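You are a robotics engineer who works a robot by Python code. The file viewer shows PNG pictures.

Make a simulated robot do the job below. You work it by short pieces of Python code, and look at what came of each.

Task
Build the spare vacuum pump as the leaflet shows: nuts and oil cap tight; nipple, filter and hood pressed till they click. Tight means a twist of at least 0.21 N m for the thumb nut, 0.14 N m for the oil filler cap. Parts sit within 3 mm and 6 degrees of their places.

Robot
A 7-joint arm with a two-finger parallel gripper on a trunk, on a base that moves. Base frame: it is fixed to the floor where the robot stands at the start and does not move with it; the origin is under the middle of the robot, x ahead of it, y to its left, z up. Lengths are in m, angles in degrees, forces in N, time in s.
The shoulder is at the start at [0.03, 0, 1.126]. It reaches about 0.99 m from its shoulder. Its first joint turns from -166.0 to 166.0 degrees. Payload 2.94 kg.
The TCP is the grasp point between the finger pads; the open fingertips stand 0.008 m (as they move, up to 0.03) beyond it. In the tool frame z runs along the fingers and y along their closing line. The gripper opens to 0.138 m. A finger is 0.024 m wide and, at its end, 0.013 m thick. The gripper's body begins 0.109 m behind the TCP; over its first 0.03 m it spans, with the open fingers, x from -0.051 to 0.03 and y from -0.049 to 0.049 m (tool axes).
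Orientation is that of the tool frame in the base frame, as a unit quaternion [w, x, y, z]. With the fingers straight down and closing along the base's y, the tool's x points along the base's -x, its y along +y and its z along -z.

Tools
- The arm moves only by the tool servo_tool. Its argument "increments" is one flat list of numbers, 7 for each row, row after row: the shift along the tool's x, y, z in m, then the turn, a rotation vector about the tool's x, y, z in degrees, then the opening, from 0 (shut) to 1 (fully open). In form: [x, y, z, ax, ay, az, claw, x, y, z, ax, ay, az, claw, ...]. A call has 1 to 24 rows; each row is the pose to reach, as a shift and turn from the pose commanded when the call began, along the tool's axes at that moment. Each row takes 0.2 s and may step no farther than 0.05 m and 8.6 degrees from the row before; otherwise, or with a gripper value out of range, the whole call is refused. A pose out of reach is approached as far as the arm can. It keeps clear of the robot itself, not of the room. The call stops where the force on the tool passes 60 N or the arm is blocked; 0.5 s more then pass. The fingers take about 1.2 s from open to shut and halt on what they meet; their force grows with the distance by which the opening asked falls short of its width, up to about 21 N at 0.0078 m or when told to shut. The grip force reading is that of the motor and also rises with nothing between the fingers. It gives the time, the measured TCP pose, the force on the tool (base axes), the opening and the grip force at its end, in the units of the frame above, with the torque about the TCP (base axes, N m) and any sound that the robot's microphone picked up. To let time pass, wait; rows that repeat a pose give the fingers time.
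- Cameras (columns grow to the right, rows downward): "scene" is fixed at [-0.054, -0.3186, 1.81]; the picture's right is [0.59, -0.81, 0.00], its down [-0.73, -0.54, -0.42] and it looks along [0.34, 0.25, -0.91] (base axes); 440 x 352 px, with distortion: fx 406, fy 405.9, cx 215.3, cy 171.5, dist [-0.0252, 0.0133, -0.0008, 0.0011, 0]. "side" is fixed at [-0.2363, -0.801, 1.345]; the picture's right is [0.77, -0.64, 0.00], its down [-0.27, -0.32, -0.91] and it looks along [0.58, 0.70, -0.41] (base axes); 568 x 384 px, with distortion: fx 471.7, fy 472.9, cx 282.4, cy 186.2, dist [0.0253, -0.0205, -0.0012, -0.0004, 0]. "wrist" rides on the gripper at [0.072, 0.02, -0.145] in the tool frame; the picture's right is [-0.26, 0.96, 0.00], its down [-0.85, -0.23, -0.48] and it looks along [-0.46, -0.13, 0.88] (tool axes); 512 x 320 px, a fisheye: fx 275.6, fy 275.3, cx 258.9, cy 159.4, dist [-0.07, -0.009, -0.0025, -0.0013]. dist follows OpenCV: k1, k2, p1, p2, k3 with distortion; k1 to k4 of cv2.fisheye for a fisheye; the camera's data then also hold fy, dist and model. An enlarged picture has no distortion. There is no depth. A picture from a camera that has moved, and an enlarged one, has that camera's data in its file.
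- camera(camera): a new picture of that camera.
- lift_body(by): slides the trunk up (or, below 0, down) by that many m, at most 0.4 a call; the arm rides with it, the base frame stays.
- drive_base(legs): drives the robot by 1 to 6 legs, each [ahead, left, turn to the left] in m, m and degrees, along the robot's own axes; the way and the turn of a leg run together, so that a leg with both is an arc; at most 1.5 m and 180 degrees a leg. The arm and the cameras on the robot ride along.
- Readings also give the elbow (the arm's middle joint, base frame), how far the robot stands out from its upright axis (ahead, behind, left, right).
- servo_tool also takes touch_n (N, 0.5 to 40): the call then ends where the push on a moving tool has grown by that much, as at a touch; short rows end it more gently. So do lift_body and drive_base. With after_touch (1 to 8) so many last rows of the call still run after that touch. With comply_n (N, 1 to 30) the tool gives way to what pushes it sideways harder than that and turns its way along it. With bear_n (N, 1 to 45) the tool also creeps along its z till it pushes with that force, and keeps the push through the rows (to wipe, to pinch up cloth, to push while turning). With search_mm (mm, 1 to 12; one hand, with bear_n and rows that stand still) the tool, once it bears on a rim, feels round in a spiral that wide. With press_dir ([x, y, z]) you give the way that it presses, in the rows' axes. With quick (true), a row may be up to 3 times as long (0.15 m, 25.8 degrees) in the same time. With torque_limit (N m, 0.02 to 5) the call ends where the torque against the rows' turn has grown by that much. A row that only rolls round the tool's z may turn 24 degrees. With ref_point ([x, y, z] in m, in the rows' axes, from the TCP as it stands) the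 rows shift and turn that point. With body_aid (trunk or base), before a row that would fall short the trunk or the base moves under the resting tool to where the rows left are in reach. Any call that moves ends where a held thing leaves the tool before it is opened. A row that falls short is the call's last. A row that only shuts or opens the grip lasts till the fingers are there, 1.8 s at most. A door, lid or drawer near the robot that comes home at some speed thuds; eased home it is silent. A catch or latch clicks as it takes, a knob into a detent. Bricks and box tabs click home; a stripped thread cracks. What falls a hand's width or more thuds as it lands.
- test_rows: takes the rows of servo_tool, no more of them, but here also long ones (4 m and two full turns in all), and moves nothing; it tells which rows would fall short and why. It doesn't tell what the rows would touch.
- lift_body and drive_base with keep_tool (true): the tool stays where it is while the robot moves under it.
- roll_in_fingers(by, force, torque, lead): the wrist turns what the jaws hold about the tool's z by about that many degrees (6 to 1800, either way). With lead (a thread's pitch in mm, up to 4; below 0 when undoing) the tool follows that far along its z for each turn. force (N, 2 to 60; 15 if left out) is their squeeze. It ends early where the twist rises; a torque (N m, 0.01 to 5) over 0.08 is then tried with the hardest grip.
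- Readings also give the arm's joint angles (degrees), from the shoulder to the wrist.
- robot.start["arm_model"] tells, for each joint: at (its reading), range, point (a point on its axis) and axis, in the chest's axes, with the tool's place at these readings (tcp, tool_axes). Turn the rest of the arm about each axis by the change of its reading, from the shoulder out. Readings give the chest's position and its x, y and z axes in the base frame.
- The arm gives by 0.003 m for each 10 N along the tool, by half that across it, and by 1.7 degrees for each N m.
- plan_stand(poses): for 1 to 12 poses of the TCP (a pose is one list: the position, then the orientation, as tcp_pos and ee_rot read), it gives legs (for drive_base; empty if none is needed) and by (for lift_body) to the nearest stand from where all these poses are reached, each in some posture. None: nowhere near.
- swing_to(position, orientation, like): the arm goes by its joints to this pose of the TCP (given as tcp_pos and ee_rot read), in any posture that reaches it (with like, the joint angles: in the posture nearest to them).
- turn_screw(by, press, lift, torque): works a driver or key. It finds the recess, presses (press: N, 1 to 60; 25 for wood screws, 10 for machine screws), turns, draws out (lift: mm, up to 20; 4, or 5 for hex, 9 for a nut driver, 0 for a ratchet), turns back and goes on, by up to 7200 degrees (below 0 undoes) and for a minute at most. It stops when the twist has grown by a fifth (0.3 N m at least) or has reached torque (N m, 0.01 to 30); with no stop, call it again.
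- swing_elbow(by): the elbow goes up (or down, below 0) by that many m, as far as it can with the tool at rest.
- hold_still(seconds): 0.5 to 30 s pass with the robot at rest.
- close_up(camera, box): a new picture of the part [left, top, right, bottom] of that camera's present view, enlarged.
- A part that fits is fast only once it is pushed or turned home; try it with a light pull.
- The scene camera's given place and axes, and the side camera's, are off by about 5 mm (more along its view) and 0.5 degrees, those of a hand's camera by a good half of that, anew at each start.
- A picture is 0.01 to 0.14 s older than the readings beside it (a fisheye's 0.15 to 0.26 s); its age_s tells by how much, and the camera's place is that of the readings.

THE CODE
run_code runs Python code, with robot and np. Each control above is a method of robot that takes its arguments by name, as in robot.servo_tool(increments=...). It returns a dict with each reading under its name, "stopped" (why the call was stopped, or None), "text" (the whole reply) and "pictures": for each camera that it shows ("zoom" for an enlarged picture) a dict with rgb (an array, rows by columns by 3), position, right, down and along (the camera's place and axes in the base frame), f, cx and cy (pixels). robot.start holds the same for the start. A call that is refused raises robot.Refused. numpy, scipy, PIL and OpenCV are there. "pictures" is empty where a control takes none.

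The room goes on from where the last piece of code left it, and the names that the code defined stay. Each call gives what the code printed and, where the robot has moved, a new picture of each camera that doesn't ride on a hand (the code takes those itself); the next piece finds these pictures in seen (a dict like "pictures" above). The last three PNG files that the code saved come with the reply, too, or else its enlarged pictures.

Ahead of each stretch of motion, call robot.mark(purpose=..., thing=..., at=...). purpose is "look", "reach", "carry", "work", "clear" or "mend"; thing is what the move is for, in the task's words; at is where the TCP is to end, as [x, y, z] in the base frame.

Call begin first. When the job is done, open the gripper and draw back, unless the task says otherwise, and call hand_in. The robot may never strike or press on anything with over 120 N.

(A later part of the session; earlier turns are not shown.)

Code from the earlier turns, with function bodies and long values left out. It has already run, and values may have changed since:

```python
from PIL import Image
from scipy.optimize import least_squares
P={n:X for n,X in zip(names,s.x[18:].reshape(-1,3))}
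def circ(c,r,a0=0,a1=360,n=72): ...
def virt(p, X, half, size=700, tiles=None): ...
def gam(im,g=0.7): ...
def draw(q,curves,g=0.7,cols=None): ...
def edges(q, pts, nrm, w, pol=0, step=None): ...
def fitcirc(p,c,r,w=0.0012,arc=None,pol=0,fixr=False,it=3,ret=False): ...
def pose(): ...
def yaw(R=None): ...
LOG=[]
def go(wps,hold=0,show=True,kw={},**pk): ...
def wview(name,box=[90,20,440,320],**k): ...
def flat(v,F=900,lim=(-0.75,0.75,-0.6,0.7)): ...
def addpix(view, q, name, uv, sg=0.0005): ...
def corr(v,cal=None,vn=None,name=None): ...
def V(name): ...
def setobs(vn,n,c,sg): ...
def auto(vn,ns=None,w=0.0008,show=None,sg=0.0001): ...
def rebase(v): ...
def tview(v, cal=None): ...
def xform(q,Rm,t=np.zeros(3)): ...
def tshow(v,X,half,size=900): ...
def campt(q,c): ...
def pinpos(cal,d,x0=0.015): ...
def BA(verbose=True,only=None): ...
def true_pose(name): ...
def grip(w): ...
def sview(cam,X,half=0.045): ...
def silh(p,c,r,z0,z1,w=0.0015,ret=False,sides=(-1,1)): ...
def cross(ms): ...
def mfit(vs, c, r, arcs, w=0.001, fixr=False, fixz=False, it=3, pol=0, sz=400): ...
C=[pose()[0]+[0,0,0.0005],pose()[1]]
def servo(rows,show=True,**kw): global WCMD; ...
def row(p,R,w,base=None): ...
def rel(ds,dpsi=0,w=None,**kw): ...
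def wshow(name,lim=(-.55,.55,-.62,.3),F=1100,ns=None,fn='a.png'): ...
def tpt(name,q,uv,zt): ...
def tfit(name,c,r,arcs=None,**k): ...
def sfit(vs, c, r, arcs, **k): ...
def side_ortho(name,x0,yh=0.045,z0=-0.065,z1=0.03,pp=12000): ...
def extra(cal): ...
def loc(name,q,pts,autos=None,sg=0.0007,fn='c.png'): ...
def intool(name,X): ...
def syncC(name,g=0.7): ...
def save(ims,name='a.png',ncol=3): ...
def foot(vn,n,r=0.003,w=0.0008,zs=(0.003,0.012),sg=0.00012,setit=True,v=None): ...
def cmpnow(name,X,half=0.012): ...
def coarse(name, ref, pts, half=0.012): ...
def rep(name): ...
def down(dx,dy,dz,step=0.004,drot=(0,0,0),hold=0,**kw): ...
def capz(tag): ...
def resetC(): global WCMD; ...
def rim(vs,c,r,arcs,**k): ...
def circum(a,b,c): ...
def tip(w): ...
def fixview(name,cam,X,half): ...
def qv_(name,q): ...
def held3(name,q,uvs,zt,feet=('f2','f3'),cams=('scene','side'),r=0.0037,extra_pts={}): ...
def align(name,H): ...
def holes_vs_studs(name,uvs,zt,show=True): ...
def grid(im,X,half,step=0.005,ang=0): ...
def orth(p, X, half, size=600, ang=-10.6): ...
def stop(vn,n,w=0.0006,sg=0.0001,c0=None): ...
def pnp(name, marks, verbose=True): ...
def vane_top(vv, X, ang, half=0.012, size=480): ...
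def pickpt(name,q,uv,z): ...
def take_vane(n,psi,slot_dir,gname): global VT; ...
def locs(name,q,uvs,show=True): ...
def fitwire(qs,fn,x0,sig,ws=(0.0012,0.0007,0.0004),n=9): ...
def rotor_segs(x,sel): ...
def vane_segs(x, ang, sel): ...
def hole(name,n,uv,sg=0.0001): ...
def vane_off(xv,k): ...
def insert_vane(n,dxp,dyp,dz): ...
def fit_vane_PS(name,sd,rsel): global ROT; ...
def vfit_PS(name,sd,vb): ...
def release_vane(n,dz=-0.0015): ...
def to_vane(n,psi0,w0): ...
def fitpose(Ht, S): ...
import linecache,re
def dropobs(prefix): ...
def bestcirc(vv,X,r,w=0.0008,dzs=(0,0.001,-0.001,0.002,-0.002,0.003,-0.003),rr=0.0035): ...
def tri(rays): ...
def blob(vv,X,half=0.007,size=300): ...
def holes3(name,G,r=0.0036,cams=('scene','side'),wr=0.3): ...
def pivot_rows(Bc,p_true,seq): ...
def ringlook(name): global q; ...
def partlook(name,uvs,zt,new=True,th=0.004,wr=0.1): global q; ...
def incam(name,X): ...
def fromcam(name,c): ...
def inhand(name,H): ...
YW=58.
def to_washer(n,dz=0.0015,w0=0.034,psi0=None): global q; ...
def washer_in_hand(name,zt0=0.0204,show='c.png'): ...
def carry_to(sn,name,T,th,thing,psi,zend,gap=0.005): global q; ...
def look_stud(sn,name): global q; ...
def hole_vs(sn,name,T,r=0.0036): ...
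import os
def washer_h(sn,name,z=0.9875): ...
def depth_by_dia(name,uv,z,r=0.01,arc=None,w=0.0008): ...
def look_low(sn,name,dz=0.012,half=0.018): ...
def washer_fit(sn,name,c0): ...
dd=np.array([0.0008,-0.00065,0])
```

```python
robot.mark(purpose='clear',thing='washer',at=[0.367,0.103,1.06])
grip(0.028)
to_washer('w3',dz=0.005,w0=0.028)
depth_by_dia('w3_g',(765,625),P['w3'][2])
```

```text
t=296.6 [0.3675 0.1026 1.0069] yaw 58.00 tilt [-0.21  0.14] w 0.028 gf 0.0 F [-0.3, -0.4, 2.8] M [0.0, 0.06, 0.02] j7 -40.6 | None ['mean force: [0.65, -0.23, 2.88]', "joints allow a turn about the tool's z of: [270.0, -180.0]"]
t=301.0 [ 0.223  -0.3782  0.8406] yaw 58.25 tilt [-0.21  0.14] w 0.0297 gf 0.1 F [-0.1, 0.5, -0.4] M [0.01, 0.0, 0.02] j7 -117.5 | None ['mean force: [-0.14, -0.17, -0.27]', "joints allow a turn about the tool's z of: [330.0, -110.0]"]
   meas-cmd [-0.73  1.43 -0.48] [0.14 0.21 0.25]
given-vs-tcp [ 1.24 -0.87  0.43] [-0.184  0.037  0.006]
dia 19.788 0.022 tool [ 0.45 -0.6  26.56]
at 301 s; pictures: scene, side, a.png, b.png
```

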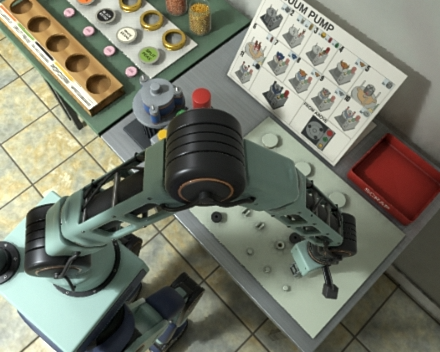

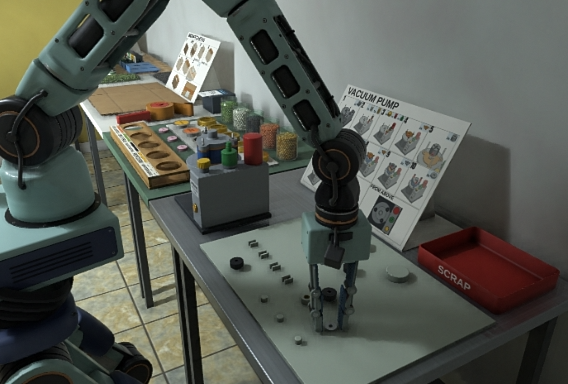

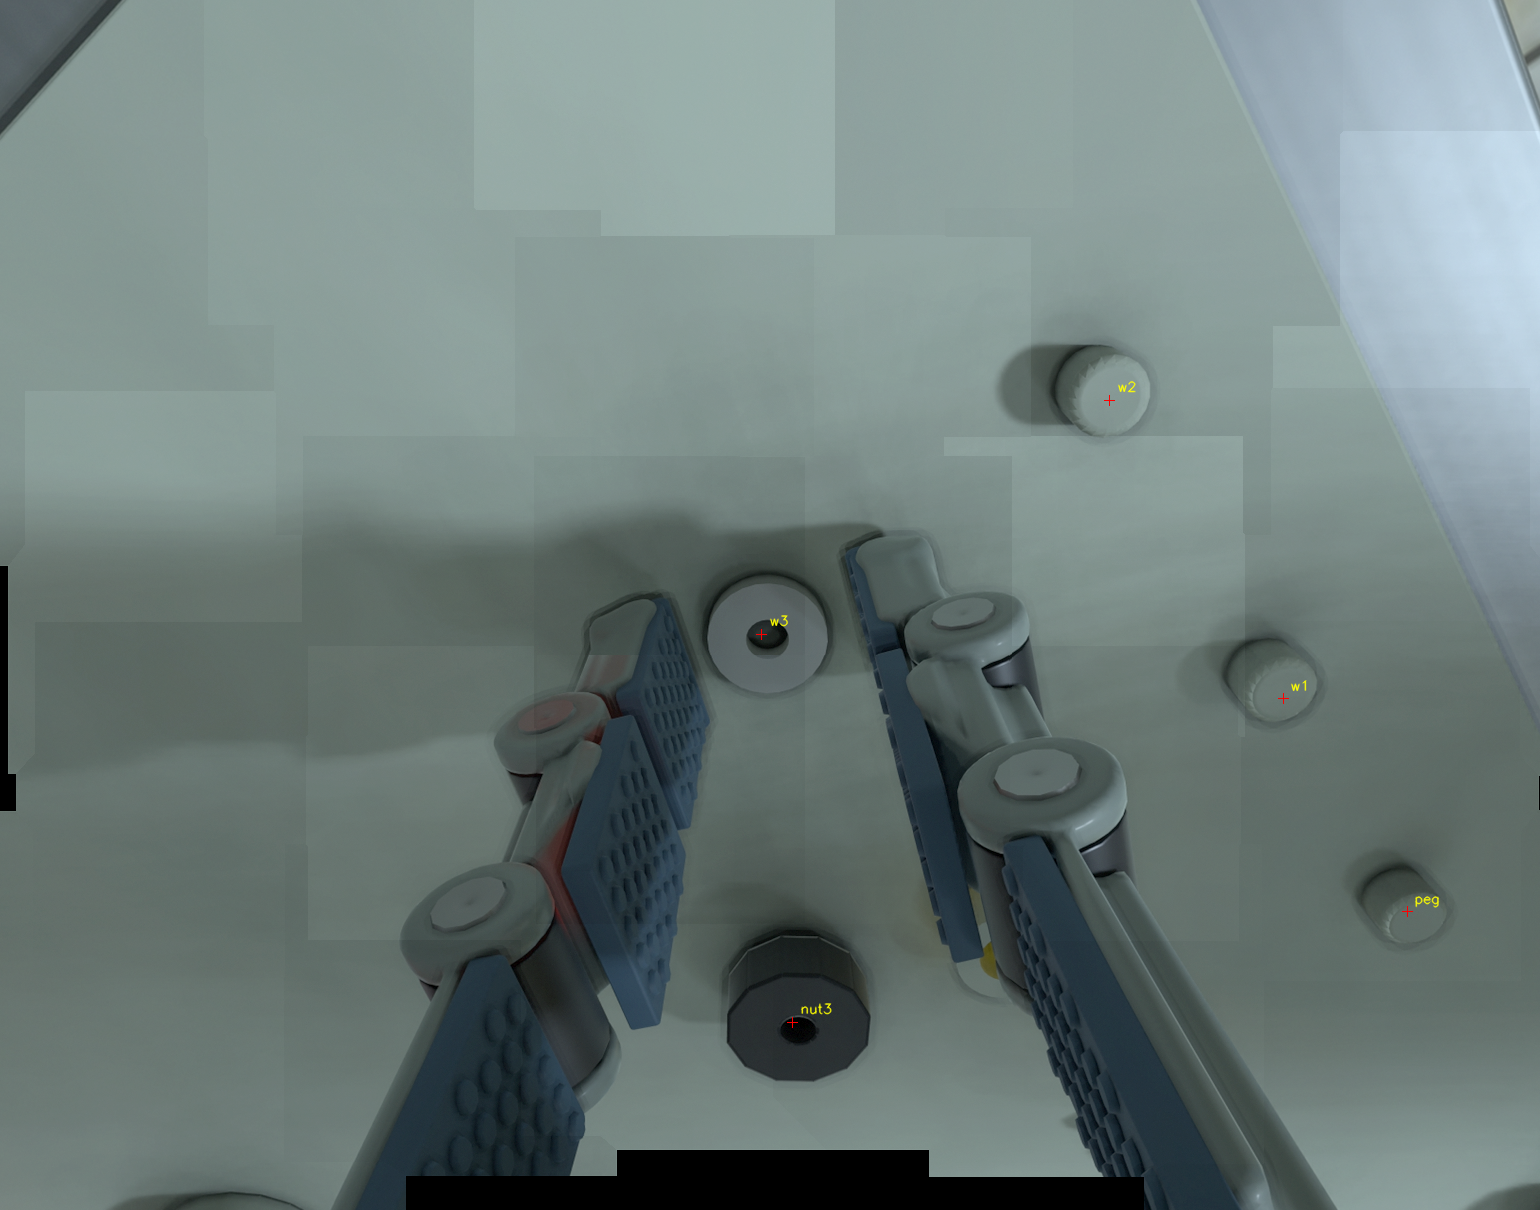

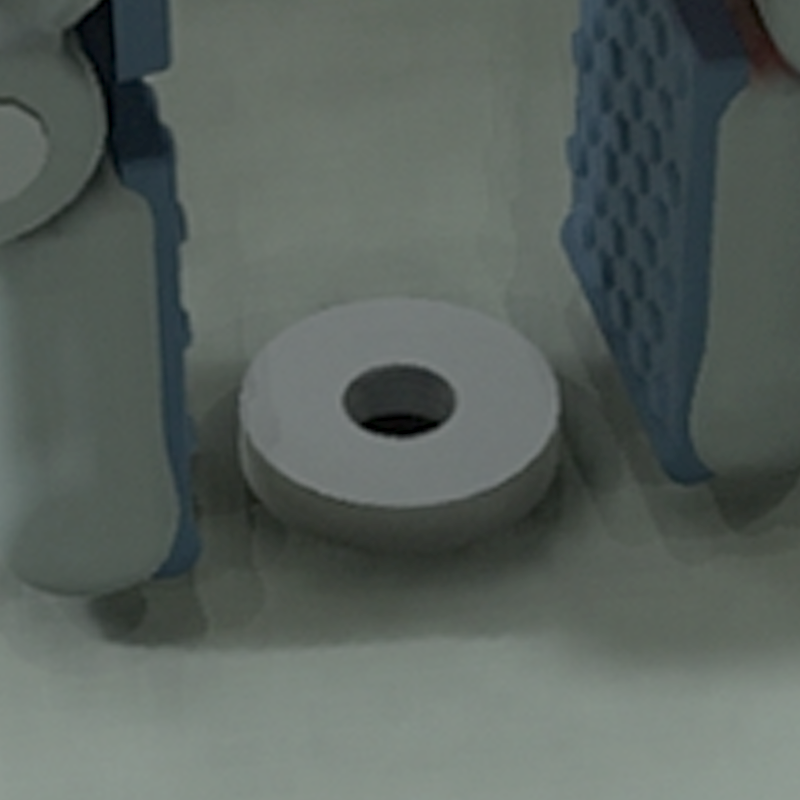

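```python
T=depth_by_dia('w3_g',(767,638),P['w3'][2])
pnp('w3_g',[hole('w3_g',n,uv,0.00012) for n,uv in (('w3',(767,638)),('nut3',(798,1029)))]); p,R=rep('w3_g'); T=intool('w3_g',P['w3']); print(1000*T)
if abs(T[1])<0.002 and abs(T[0])<0.003 and 0.022<T[2]<0.027:
    d=R@np.array([0,(T[1]-0.0004)*0.5,0]); dz=-(T[2]+0.004-0.0251)-0.002
    n=4; r=rel([np.r_[d[:2],dz*(i+1)/n] for i in range(n)],w=0.026,touch_n=2)
    v=wview('w3_t',[190,90,330,220]); rebase(v); q=flat(v,1100,(-.7,.7,-.65,.45))
    sd=fixview('w3_tside','side',P['w3'],0.03); Image.fromarray(gam(virt(sd,P['w3'],0.025,800)['rgb'])).save('b.png')
    Image.fromarray(gam(virt(V('w3_t'),P['w3'],0.022,800)['rgb'])).save('a.png')
```

```text
dia 20.171 0.017 tool [ 0.24 -0.62 23.32]
w3 7.14 0.02
nut3 6.75 0.02
pnp w3_g [ 0.44 -0.89 -1.7 ] [-0.03  0.03 -0.02] res [[-0.0, 0.05], [-0.02, -0.08]]
true [ 0.2234 -0.3791  0.8389] yaw 58.24 tilt [-0.24  0.11] true-C [-0.03  0.05 -2.01] [0.07 0.17 0.16]
[ 0.3033 -0.635  23.047 ]
t=302.1 [ 0.2236 -0.38    0.8368] yaw 58.25 tilt [-0.21  0.14] w 0.0257 gf 0.0 F [-0.3, -0.6, 1.3] M [-0.01, -0.03, -0.03] j7 -117.5 | None ["joints allow a turn about the tool's z of: [330.0, -110.0]"]
given-vs-tcp [1.94 0.43 2.03] [-0.243  0.022  0.061]
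at 302 s; pictures: scene, side, b.png, a.png
```

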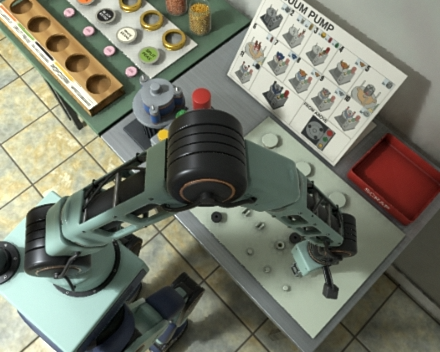

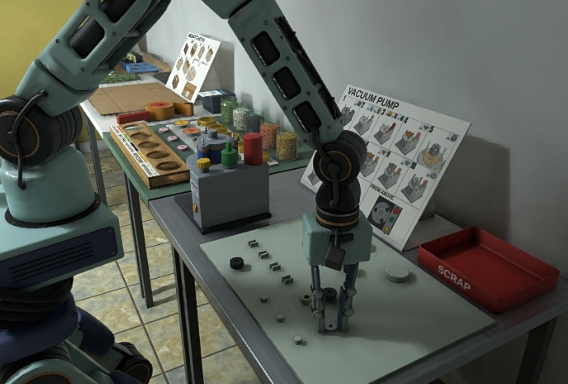

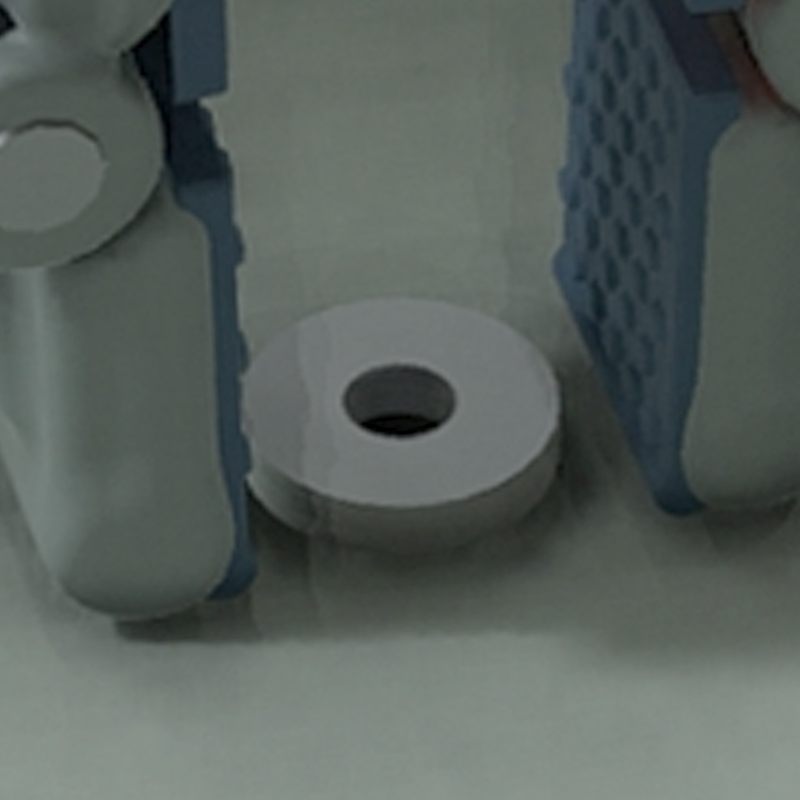

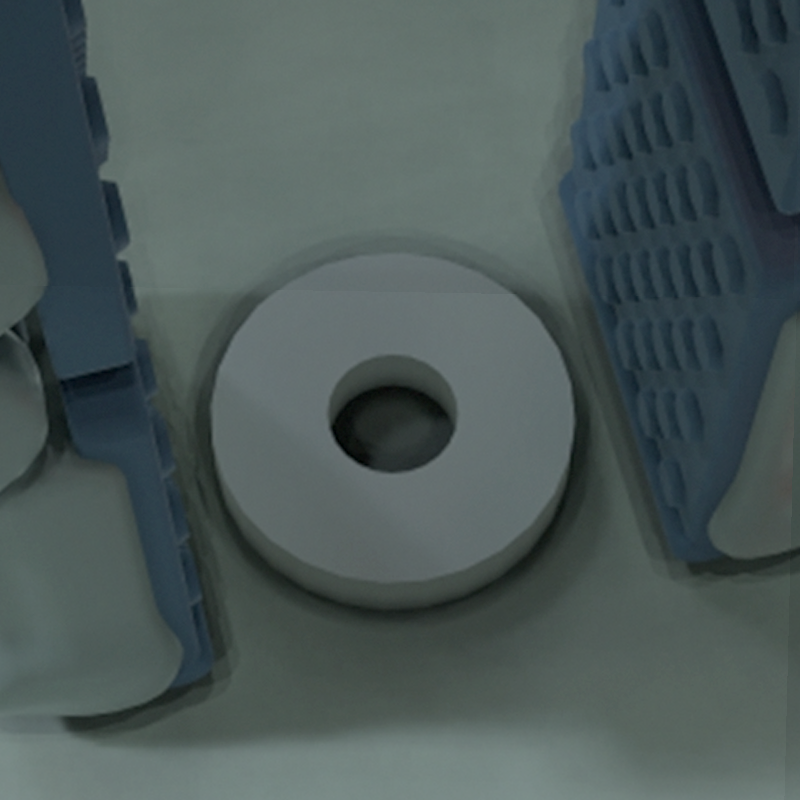

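```python
grip(0)
WT=washer_in_hand('w3_c',0.0208)
sd=fixview('w3_cside','side',P['w3'],0.03); Image.fromarray(gam(virt(sd,P['w3'],0.025,800)['rgb'])).save('b.png')
```

```text
t=302.7 [ 0.2234 -0.3797  0.8369] yaw 58.25 tilt [-0.16  0.04] w 0.0186 gf 20.8 F [-0.4, 0.5, -0.2] M [-0.03, -0.02, -0.04] j7 -117.5 | None ['mean force: [0.29, -0.56, 0.52]', "joints allow a turn about the tool's z of: [330.0, -110.0]"]
given-vs-tcp [1.98 0.18 1.99] [-0.145  0.048  0.059]
hole 7.1 0.011 outer 19.949 0.013 dc [-0.03 -0.03  0.  ] tool [ 0.11  0.41 20.8 ]
at 303 s; pictures: scene, side, c.png, b.png
```

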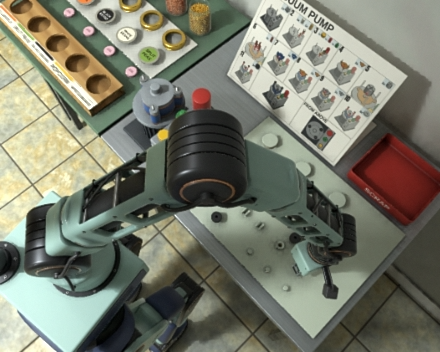

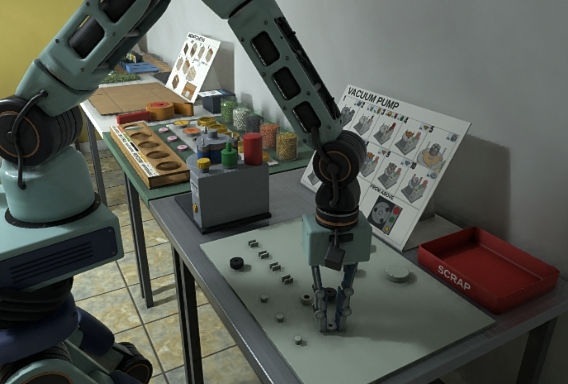

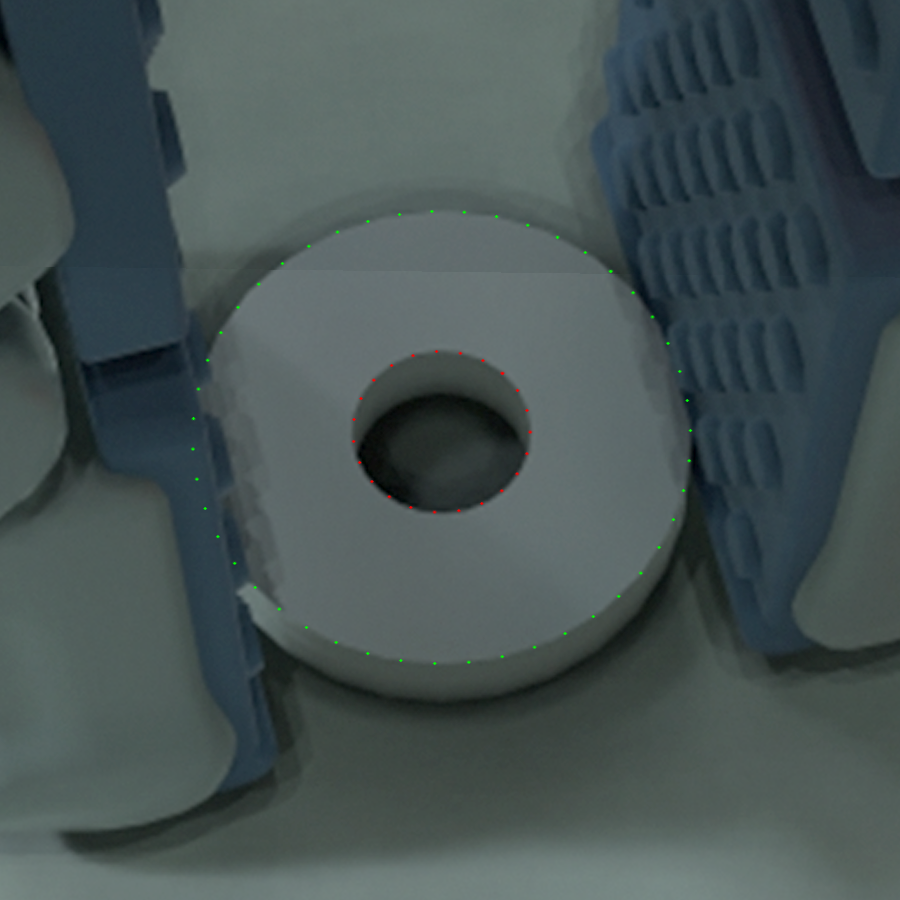

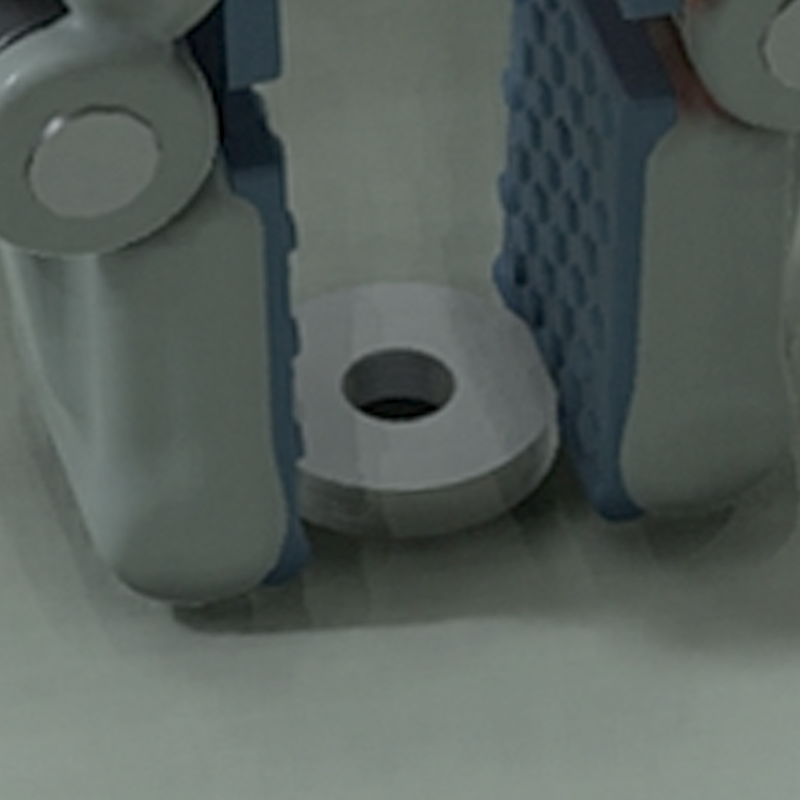

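```python
carry_to('s3','w3_h',WT,0.004,'washer',YW,0.9835+0.0248,gap=0.006)
H,d=hole_vs('s3','w3_h',WT); os.remove('a.png')
```

```text
t=307.0 [0.2912 0.1157 1.0304] yaw 58.25 tilt [-0.21  0.14] w 0.0186 gf 20.8 F [0.6, 0.0, 0.0] M [0.01, 0.0, -0.02] j7 -38.1 | None ['mean force: [-0.14, 0.14, -0.28]', "joints allow a turn about the tool's z of: [210.0, -140.0]"]
   meas-cmd [-0.49 -1.38 -0.09] [0.14 0.21 0.25]
given-vs-tcp [1.14 1.33 0.43] [-0.281  0.091  0.042]
[ 292.3   116.88 1009.58] [0.89, 0.03, 0.04]
hole [0.2923 0.1169 1.0096] to stud mm [-1.02  0.33 -9.89]
at 307 s; pictures: scene, side, b.png, c.png
```

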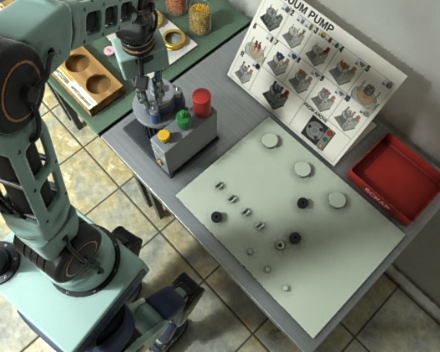

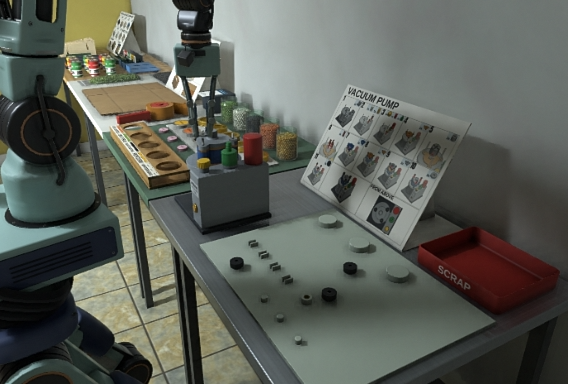

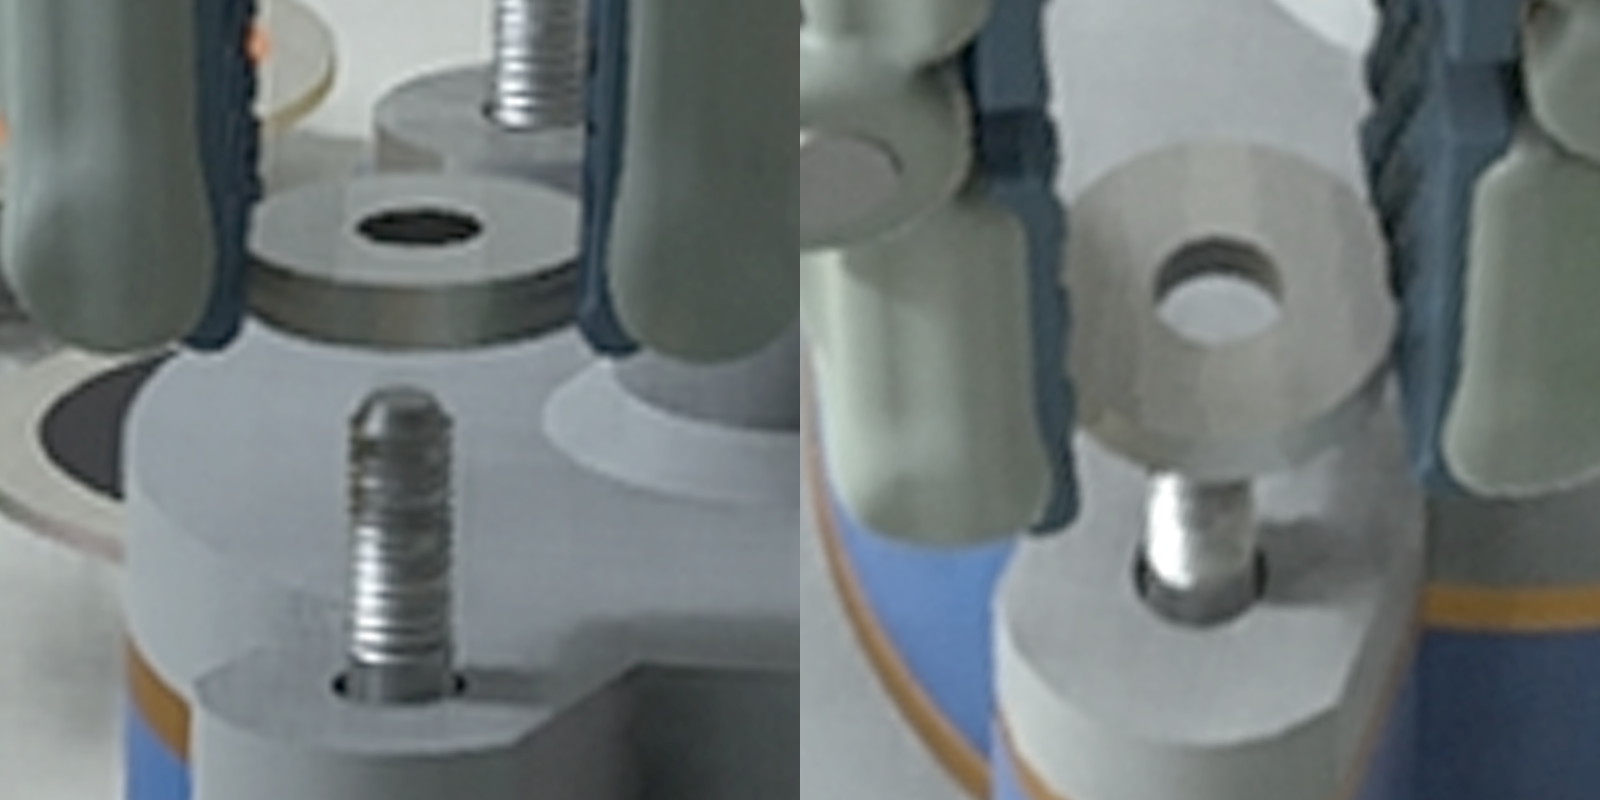

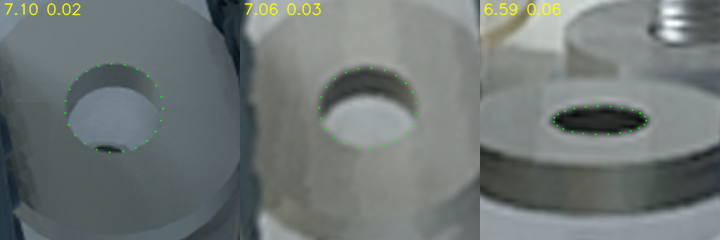

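```python
r=down(-0.0007,0.0002,-0.025,step=0.004,touch_n=3)
look_low('s3','w3_s'); X=washer_fit('s3','w3_s',np.r_[P['s3'][:2],0.9885])
```

```text
t=309.1 [0.2902 0.1148 1.0092] yaw 58.25 tilt [-0.21  0.14] w 0.0186 gf 20.8 F [0.3, 0.3, 0.9] M [-0.01, 0.0, 0.0] j7 -37.2 | stopped in row 7: the force on the tool changed by as much as was asked; the commanded pose now lies on the row's line, as far along as the tool got ["joints allow a turn about the tool's z of: [210.0, -140.0]", "stopped in row 7: the force on the tool changed by as much as was asked; the commanded pose now lies on the row's line, as far along as the tool got"]
given-vs-tcp [ 1.34  2.03 -0.77] [-0.21   0.027  0.098]
side 0.55
scene 0.034
washer top [0.2913 0.1164 0.9886] to stud [-0.04  0.76]
at 309 s; pictures: scene, side, b.png, c.png
```

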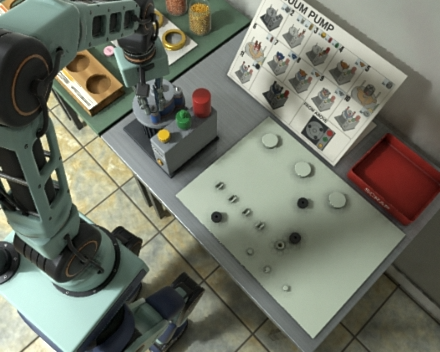

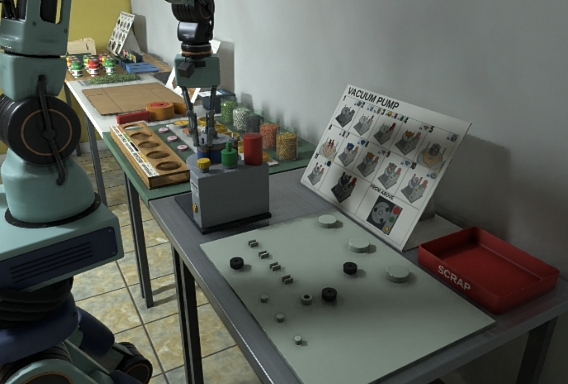

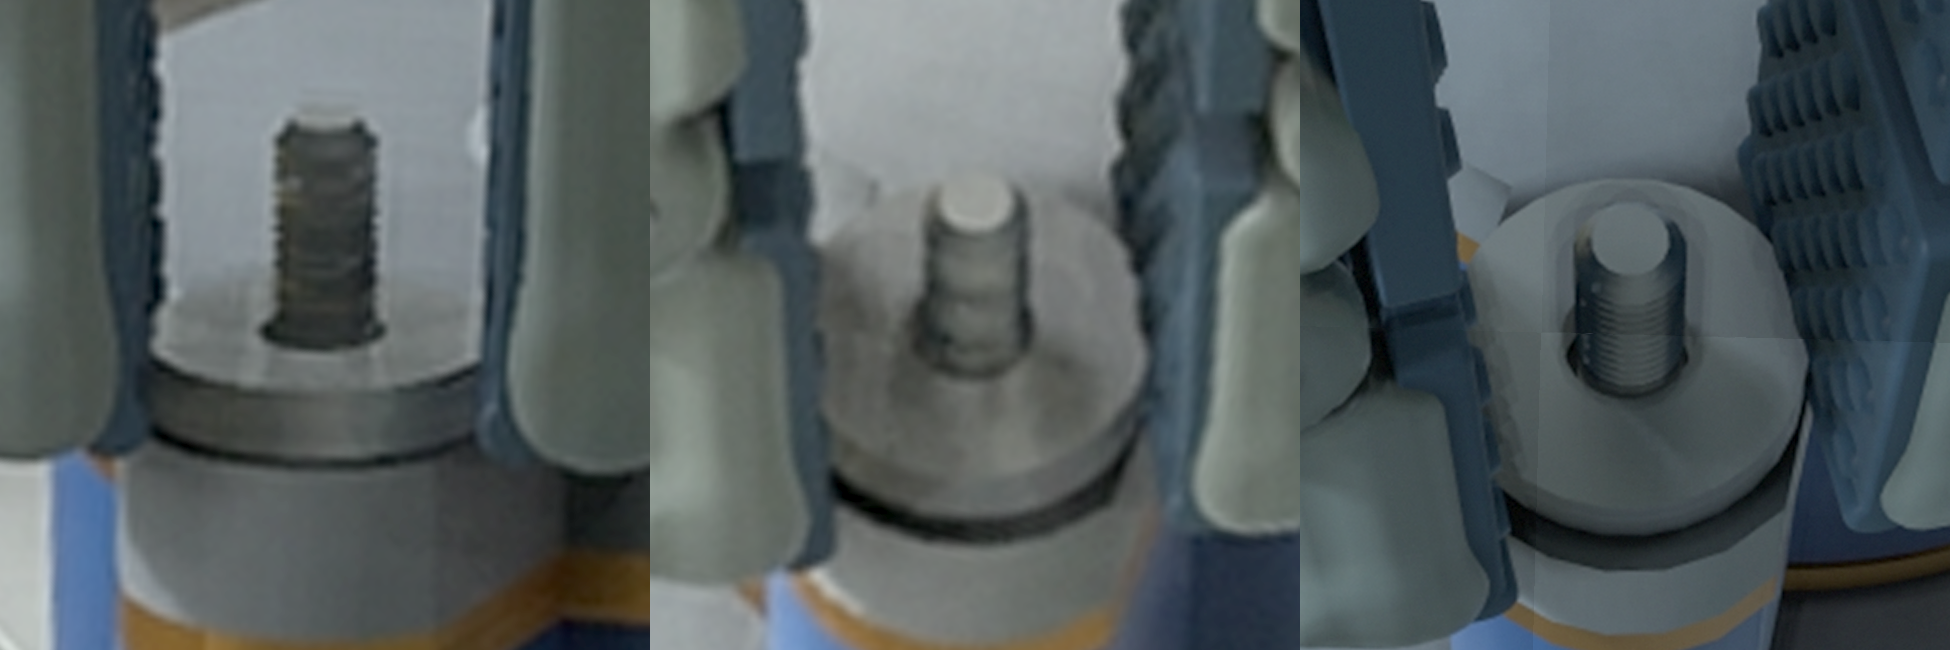

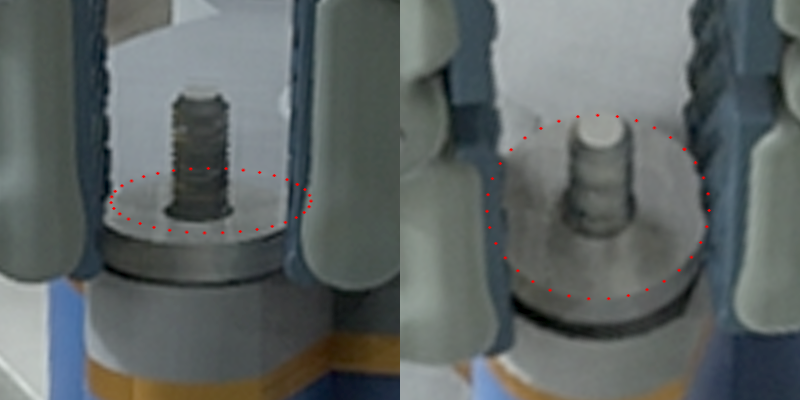

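```python
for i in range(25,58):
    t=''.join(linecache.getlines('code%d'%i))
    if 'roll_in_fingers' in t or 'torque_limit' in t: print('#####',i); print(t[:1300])
for L in LOG:
    if 'roll' in L['text'] or 'torque' in L['text']: print(L['clock'],[l for l in L['text'].split('\n') if 'roll' in l or 'torque' in l or 'twist' in l])
def flats(vv,c,r=0.0135):
    a=np.radians(np.arange(0,360,1.5)); N=np.c_[np.cos(a),np.sin(a),0*a]; qq=virt(vv,c,0.02,700)
    d=np.array(vv['position'])-c; a0=np.arctan2(d[1],d[0]); m=np.cos(a-a0)<0.1
    t,st=edges(qq,c+r*N,N,0.0009,0); rr=(r+t)[m]; aa=a[m]
    best=None
    for ph in np.radians(np.arange(0,30,5)):
        f=lambda x:(rr-x[2]*np.cos(aa)-x[3]*np.sin(aa))*np.cos((aa-x[0]+np.pi/12)%(np.pi/6)-np.pi/12)-x[1]
        s=least_squares(f,[ph,r,0,0],loss='cauchy',f_scale=0.0001,x_scale=[1,.001,.001,.001])
        if best is None or s.cost<best.cost: best=s
    return np.degrees(best.x[0])%30,2000*best.x[1],np.round(best.x[2:]*1000,2),np.median(np.abs(best.fun))*1000
for n in ('nut1','nut2','nut3'): print(n,flats(V(n+'sc'),P[n]),flats(V(n+'sd'),P[n]))
print(flats(V('w3_g'),P['nut3']),flats(V('pB_g'),P['nut2']))
```

```text
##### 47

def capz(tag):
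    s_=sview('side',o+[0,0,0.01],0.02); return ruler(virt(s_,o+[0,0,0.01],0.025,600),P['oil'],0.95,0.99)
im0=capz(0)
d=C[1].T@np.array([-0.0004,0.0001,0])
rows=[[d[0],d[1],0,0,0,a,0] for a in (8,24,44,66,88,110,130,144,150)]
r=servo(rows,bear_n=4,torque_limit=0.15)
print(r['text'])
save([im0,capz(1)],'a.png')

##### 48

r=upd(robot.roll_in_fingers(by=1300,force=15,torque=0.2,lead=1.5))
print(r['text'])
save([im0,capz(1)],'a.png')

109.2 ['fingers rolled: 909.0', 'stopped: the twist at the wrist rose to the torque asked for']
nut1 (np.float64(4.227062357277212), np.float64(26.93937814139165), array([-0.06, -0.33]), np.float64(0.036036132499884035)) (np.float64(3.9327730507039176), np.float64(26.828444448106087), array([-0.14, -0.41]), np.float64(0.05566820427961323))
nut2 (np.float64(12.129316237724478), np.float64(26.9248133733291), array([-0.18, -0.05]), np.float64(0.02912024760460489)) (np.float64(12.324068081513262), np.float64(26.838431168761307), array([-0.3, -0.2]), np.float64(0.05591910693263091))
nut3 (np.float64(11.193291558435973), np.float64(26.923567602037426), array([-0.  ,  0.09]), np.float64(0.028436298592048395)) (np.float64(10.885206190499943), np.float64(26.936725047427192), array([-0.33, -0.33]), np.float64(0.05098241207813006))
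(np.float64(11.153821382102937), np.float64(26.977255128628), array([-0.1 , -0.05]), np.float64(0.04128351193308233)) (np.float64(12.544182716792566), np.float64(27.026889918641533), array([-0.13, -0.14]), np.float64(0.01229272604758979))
at 309 s; pictures: none, as the robot has not moved
```

```python
robot.mark(purpose='clear',thing='washer',at=[0.291,0.116,1.06])
grip(0.028)
NY={'nut1':64.1,'nut2':72.4,'nut3':71.1}
def to_nut(n,w0,psi0=None,via=(0.255,-0.05,1.055),z0=1.065):
    global q
    b=P[n]; zc=b[2]+0.0132; p=C[0].copy()
    robot.mark(purpose='reach',thing='thumb nut',at=[float(b[0]),float(b[1]),float(zc)])
    go([([p[0],p[1],z0],yaw() if psi0 is None else psi0,w0),(via,None,None),([b[0],b[1],0.93],NY[n],0.039),([b[0],b[1],zc+0.001],NY[n],0.039)],rad=0.04,hold=2)
    v=wview(n+'_g',[100,0,420,260]); rebase(v); q=wshow(n+'_g',(-.7,.7,-.65,.45),ns=['peg','nut1','nut2','nut3'])
    sd=fixview(n+'_gside','side',b,0.03); Image.fromarray(gam(virt(sd,b,0.03,800)['rgb'])).save('b.png')
to_nut('nut1',0.028,via=(0.23,-0.06,1.05))
```

```text
t=309.7 [0.2901 0.1149 1.0093] yaw 58.25 tilt [-0.21  0.14] w 0.028 gf 0.1 F [-0.4, 0.2, -0.4] M [0.01, 0.03, -0.02] j7 -37.2 | None ['mean force: [-0.1, 0.36, 0.5]', "joints allow a turn about the tool's z of: [210.0, -140.0]"]
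t=313.2 [ 0.2034 -0.1331  0.841 ] yaw 64.17 tilt [0.1  0.06] w 0.038 gf 0.1 F [-0.5, 0.1, 0.3] M [-0.04, 0.01, -0.01] j7 -94.8 | None ['mean force: [0.17, -0.3, 0.22]', "joints allow a turn about the tool's z of: [330.0, -150.0]"]
   meas-cmd [-0.69  1.34 -1.14] [ 0.06 -0.1   0.07]
given-vs-tcp [ 0.67 -0.1   0.54] [ 0.003 -0.078  0.067]
at 313 s; pictures: scene, side, a.png, b.png
```

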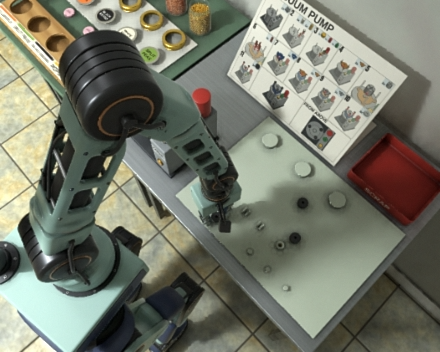

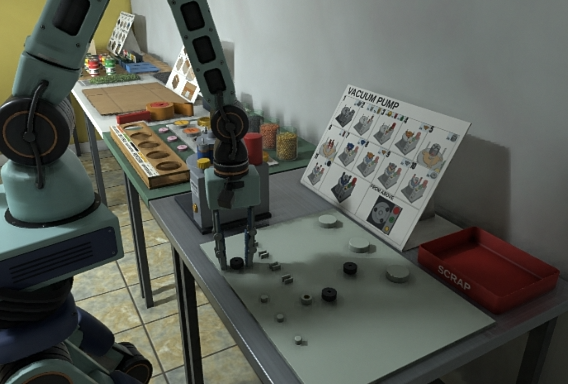

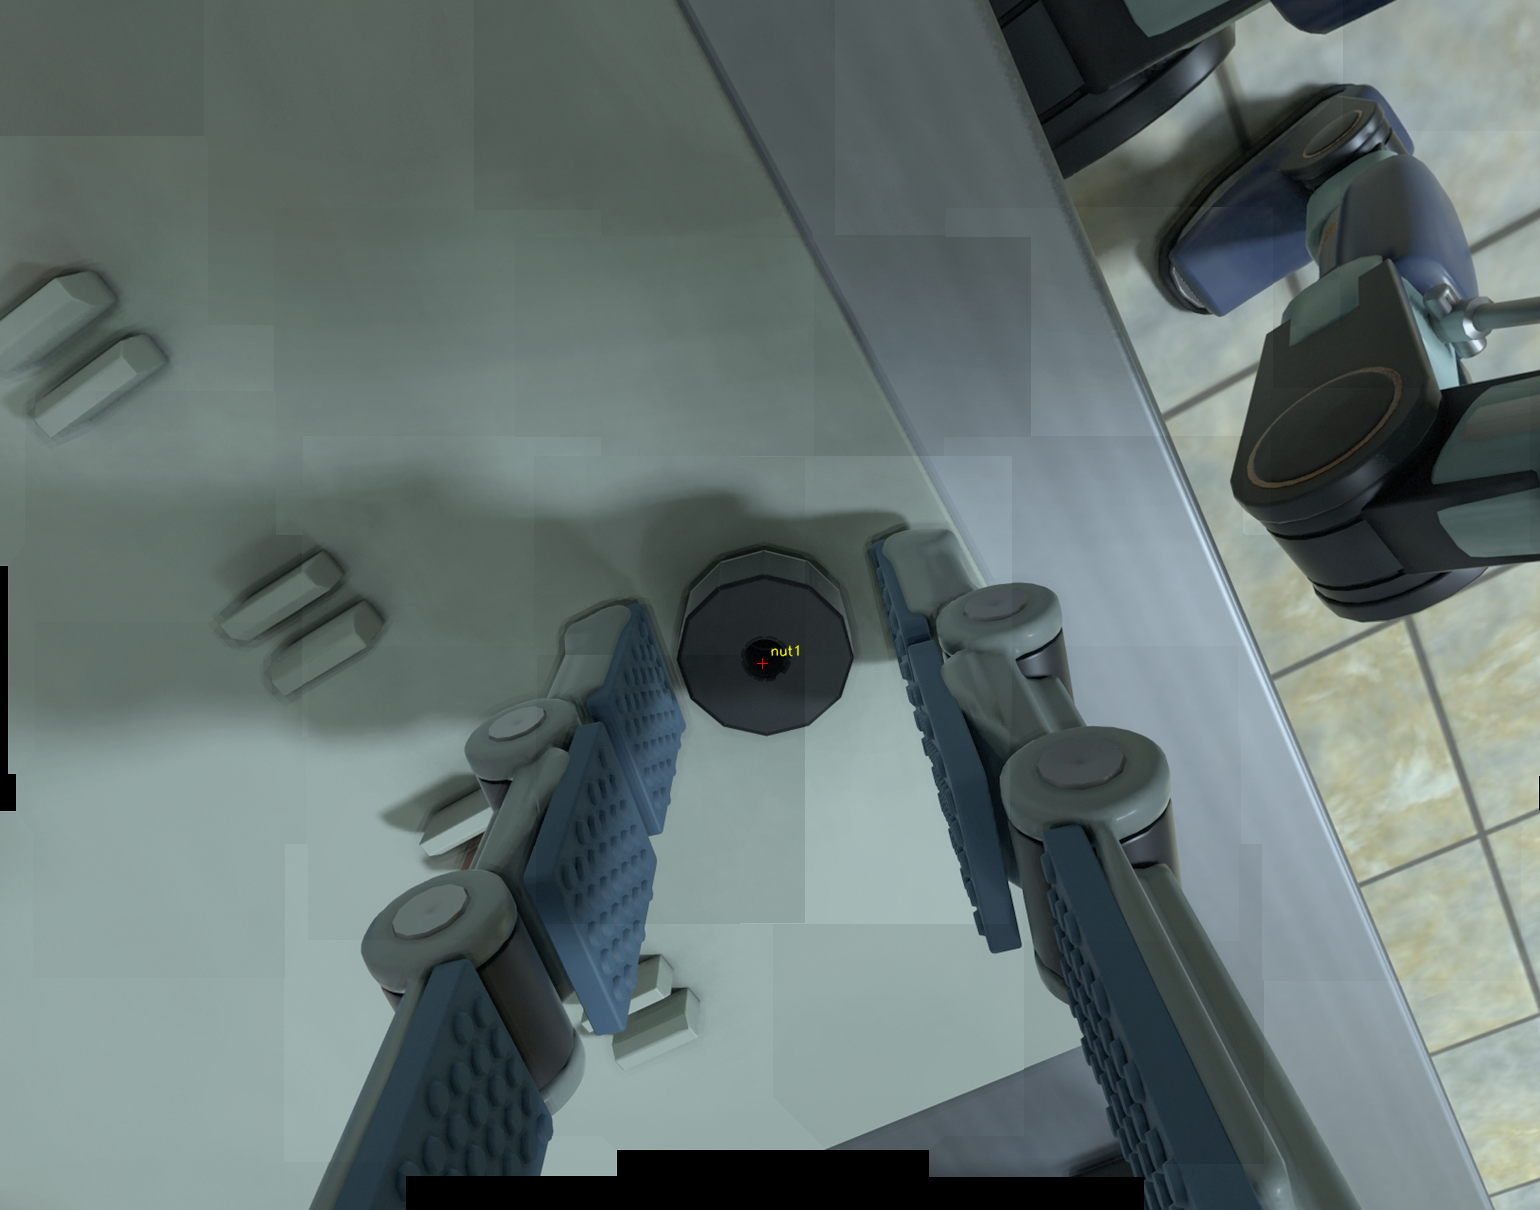

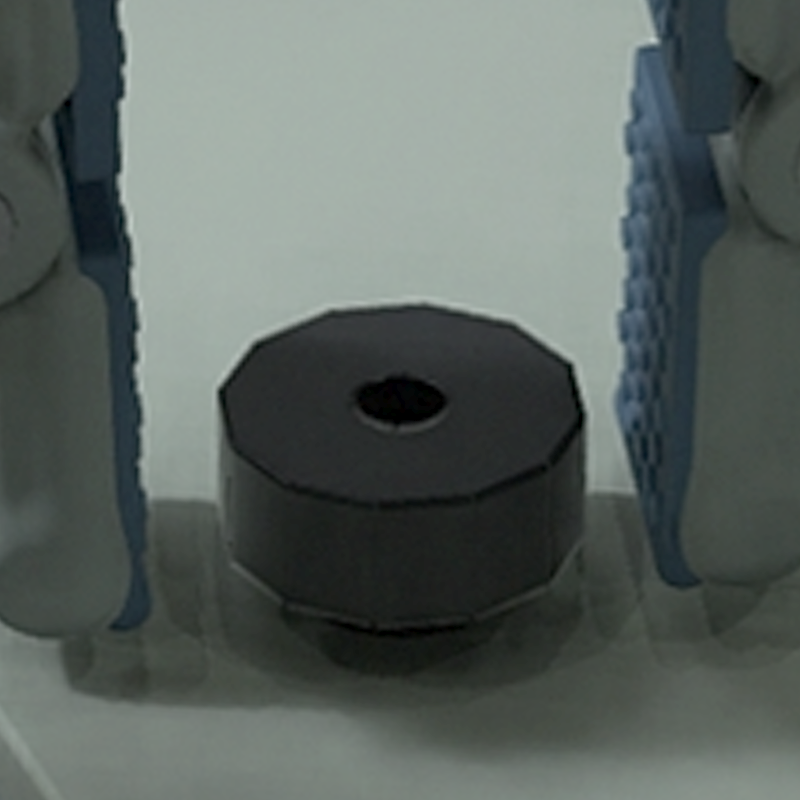

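```python
def poly12(vv,c,r=0.0135,arcs=((95,265),),w=0.0009,ret=False):
    c=np.array(c,float); qq=virt(vv,c,0.02,800); d=np.array(vv['position'])-c; a0=np.degrees(np.arctan2(d[1],d[0]))
    aa=np.radians(a0+np.concatenate([np.arange(x,y,1.5) for x,y in arcs])); N=np.c_[np.cos(aa),np.sin(aa),0*aa]
    for it in range(2):
        t,st=edges(qq,c+(r+0.0002)*N,N,w,0); rr=r+0.0002+t; best=None
        for ph in np.radians(np.arange(0,30,5)):
            f=lambda x:(rr-x[2]*np.cos(aa)-x[3]*np.sin(aa))*np.cos((aa-x[0]+np.pi/12)%(np.pi/6)-np.pi/12)-x[1]
            s=least_squares(f,[ph,r,0,0],loss='cauchy',f_scale=0.00007,x_scale=[1,.001,.001,.001])
            if best is None or s.cost<best.cost: best=s
        c[:2]+=best.x[2:]
    ph=best.x[0]; rv=best.x[1]/np.cos(np.pi/12); vs=np.array([c+rv*np.array([np.cos(ph+np.pi/12+k*np.pi/6),np.sin(ph+np.pi/12+k*np.pi/6),0]) for k in range(12)])
    return c,best.x[1],np.degrees(ph)%30,np.median(np.abs(best.fun))*1000,draw(qq,[vs])
def nut_in_tool(name,uv,z):
    vv=V(name); c0=pickpt(name,q,uv,z); c,r_,ph,e,im=poly12(vv,c0,arcs=((70,290),)); cam=np.array(vv['position'])
    X=cam+(c-cam)*0.0135/r_; print('AF',round(2000*r_,2),'ph',round(ph,1),'yaw%30',round(yaw()%30,1),round(e,3),'tool by z',np.round(1000*intool(name,c),2),'by size',np.round(1000*intool(name,X),2)); Image.fromarray(im).save('c.png'); return intool(name,X)
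T=nut_in_tool('nut1_g',(766,657),P['nut1'][2])
```

```text
AF 27.08 ph 4.6 yaw%30 4.2 0.016 tool by z [ 1.65 -0.62 13.05] by size [ 1.87 -0.56 12.58]
at 313 s; pictures: c.png
```

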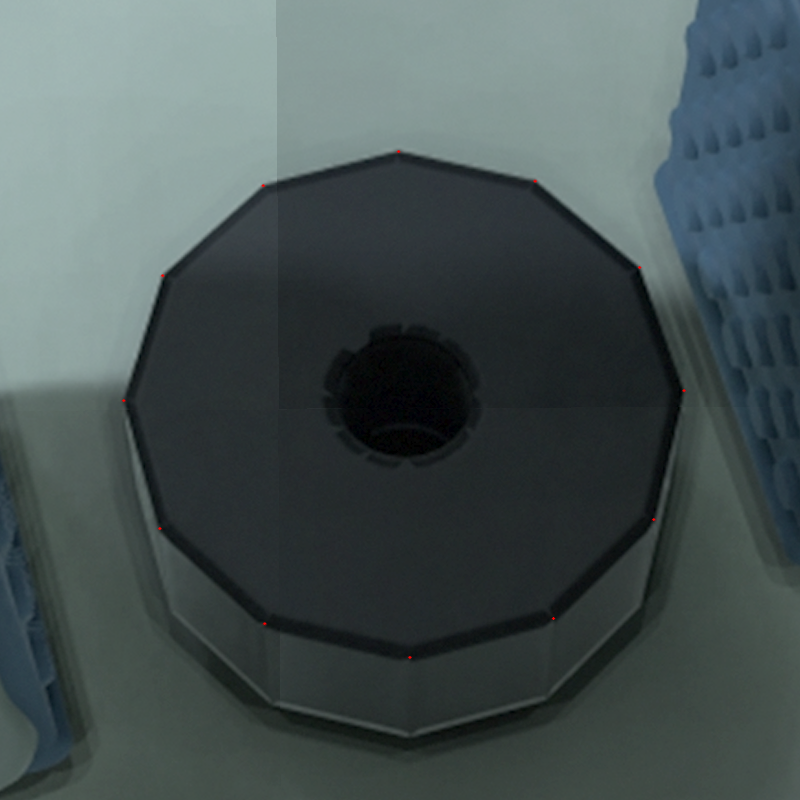

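```python
R=true_pose('nut1_g')[1]; d=R@np.array([0.0012,-0.0007,0])
rel([d*0.6,d],w=[0.036,0.033]); grip(0)
def nut_held(name,zt=0.013):
    global q
    v=wview(name,[190,90,330,220]); rebase(v); p,R=true_pose(name); vv=V(name); best=None
    for dx in (0,0.001,-0.001,0.002,-0.002):
        o=poly12(vv,p+R@[0.0003+dx,0.0004,zt],arcs=((-40,50),(135,250)),w=0.0008); sc_=o[3]+abs(o[1]-0.0135)*100
        if best is None or sc_<best[0]: best=(sc_,o)
    c,r_,ph,e,im=best[1]; cam=np.array(vv['position']); X=cam+(c-cam)*0.0135/r_
    print('AF',round(2000*r_,2),'ph',round(ph,1),'yaw%30',round(yaw()%30,1),round(e,3),'tool by z',np.round(1000*intool(name,c),2),'by size',np.round(1000*intool(name,X),2)); Image.fromarray(im).save('c.png'); return intool(name,c)
NT=nut_held('nut1_c')
```

```text
t=314.3 [ 0.2045 -0.1351  0.8403] yaw 64.17 tilt [0.1  0.06] w 0.0331 gf 0.1 F [-0.3, 0.5, 0.0] M [0.01, 0.0, -0.01] j7 -95.1 | None ["joints allow a turn about the tool's z of: [330.0, -150.0]"]
t=315.1 [ 0.2045 -0.1351  0.8403] yaw 64.17 tilt [0.1  0.06] w 0.0269 gf 21.1 F [-0.3, -0.2, -0.5] M [0.02, 0.02, 0.0] j7 -95.1 | None ['mean force: [0.09, 0.12, 0.04]', "joints allow a turn about the tool's z of: [330.0, -150.0]"]
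given-vs-tcp [-0.73  0.7   1.84] [-0.095 -0.169 -0.   ]
AF 27.27 ph 4.4 yaw%30 4.2 0.017 tool by z [ 0.1   0.38 13.  ] by size [ 0.83  0.57 11.43]
at 315 s; pictures: scene, side, c.png
```

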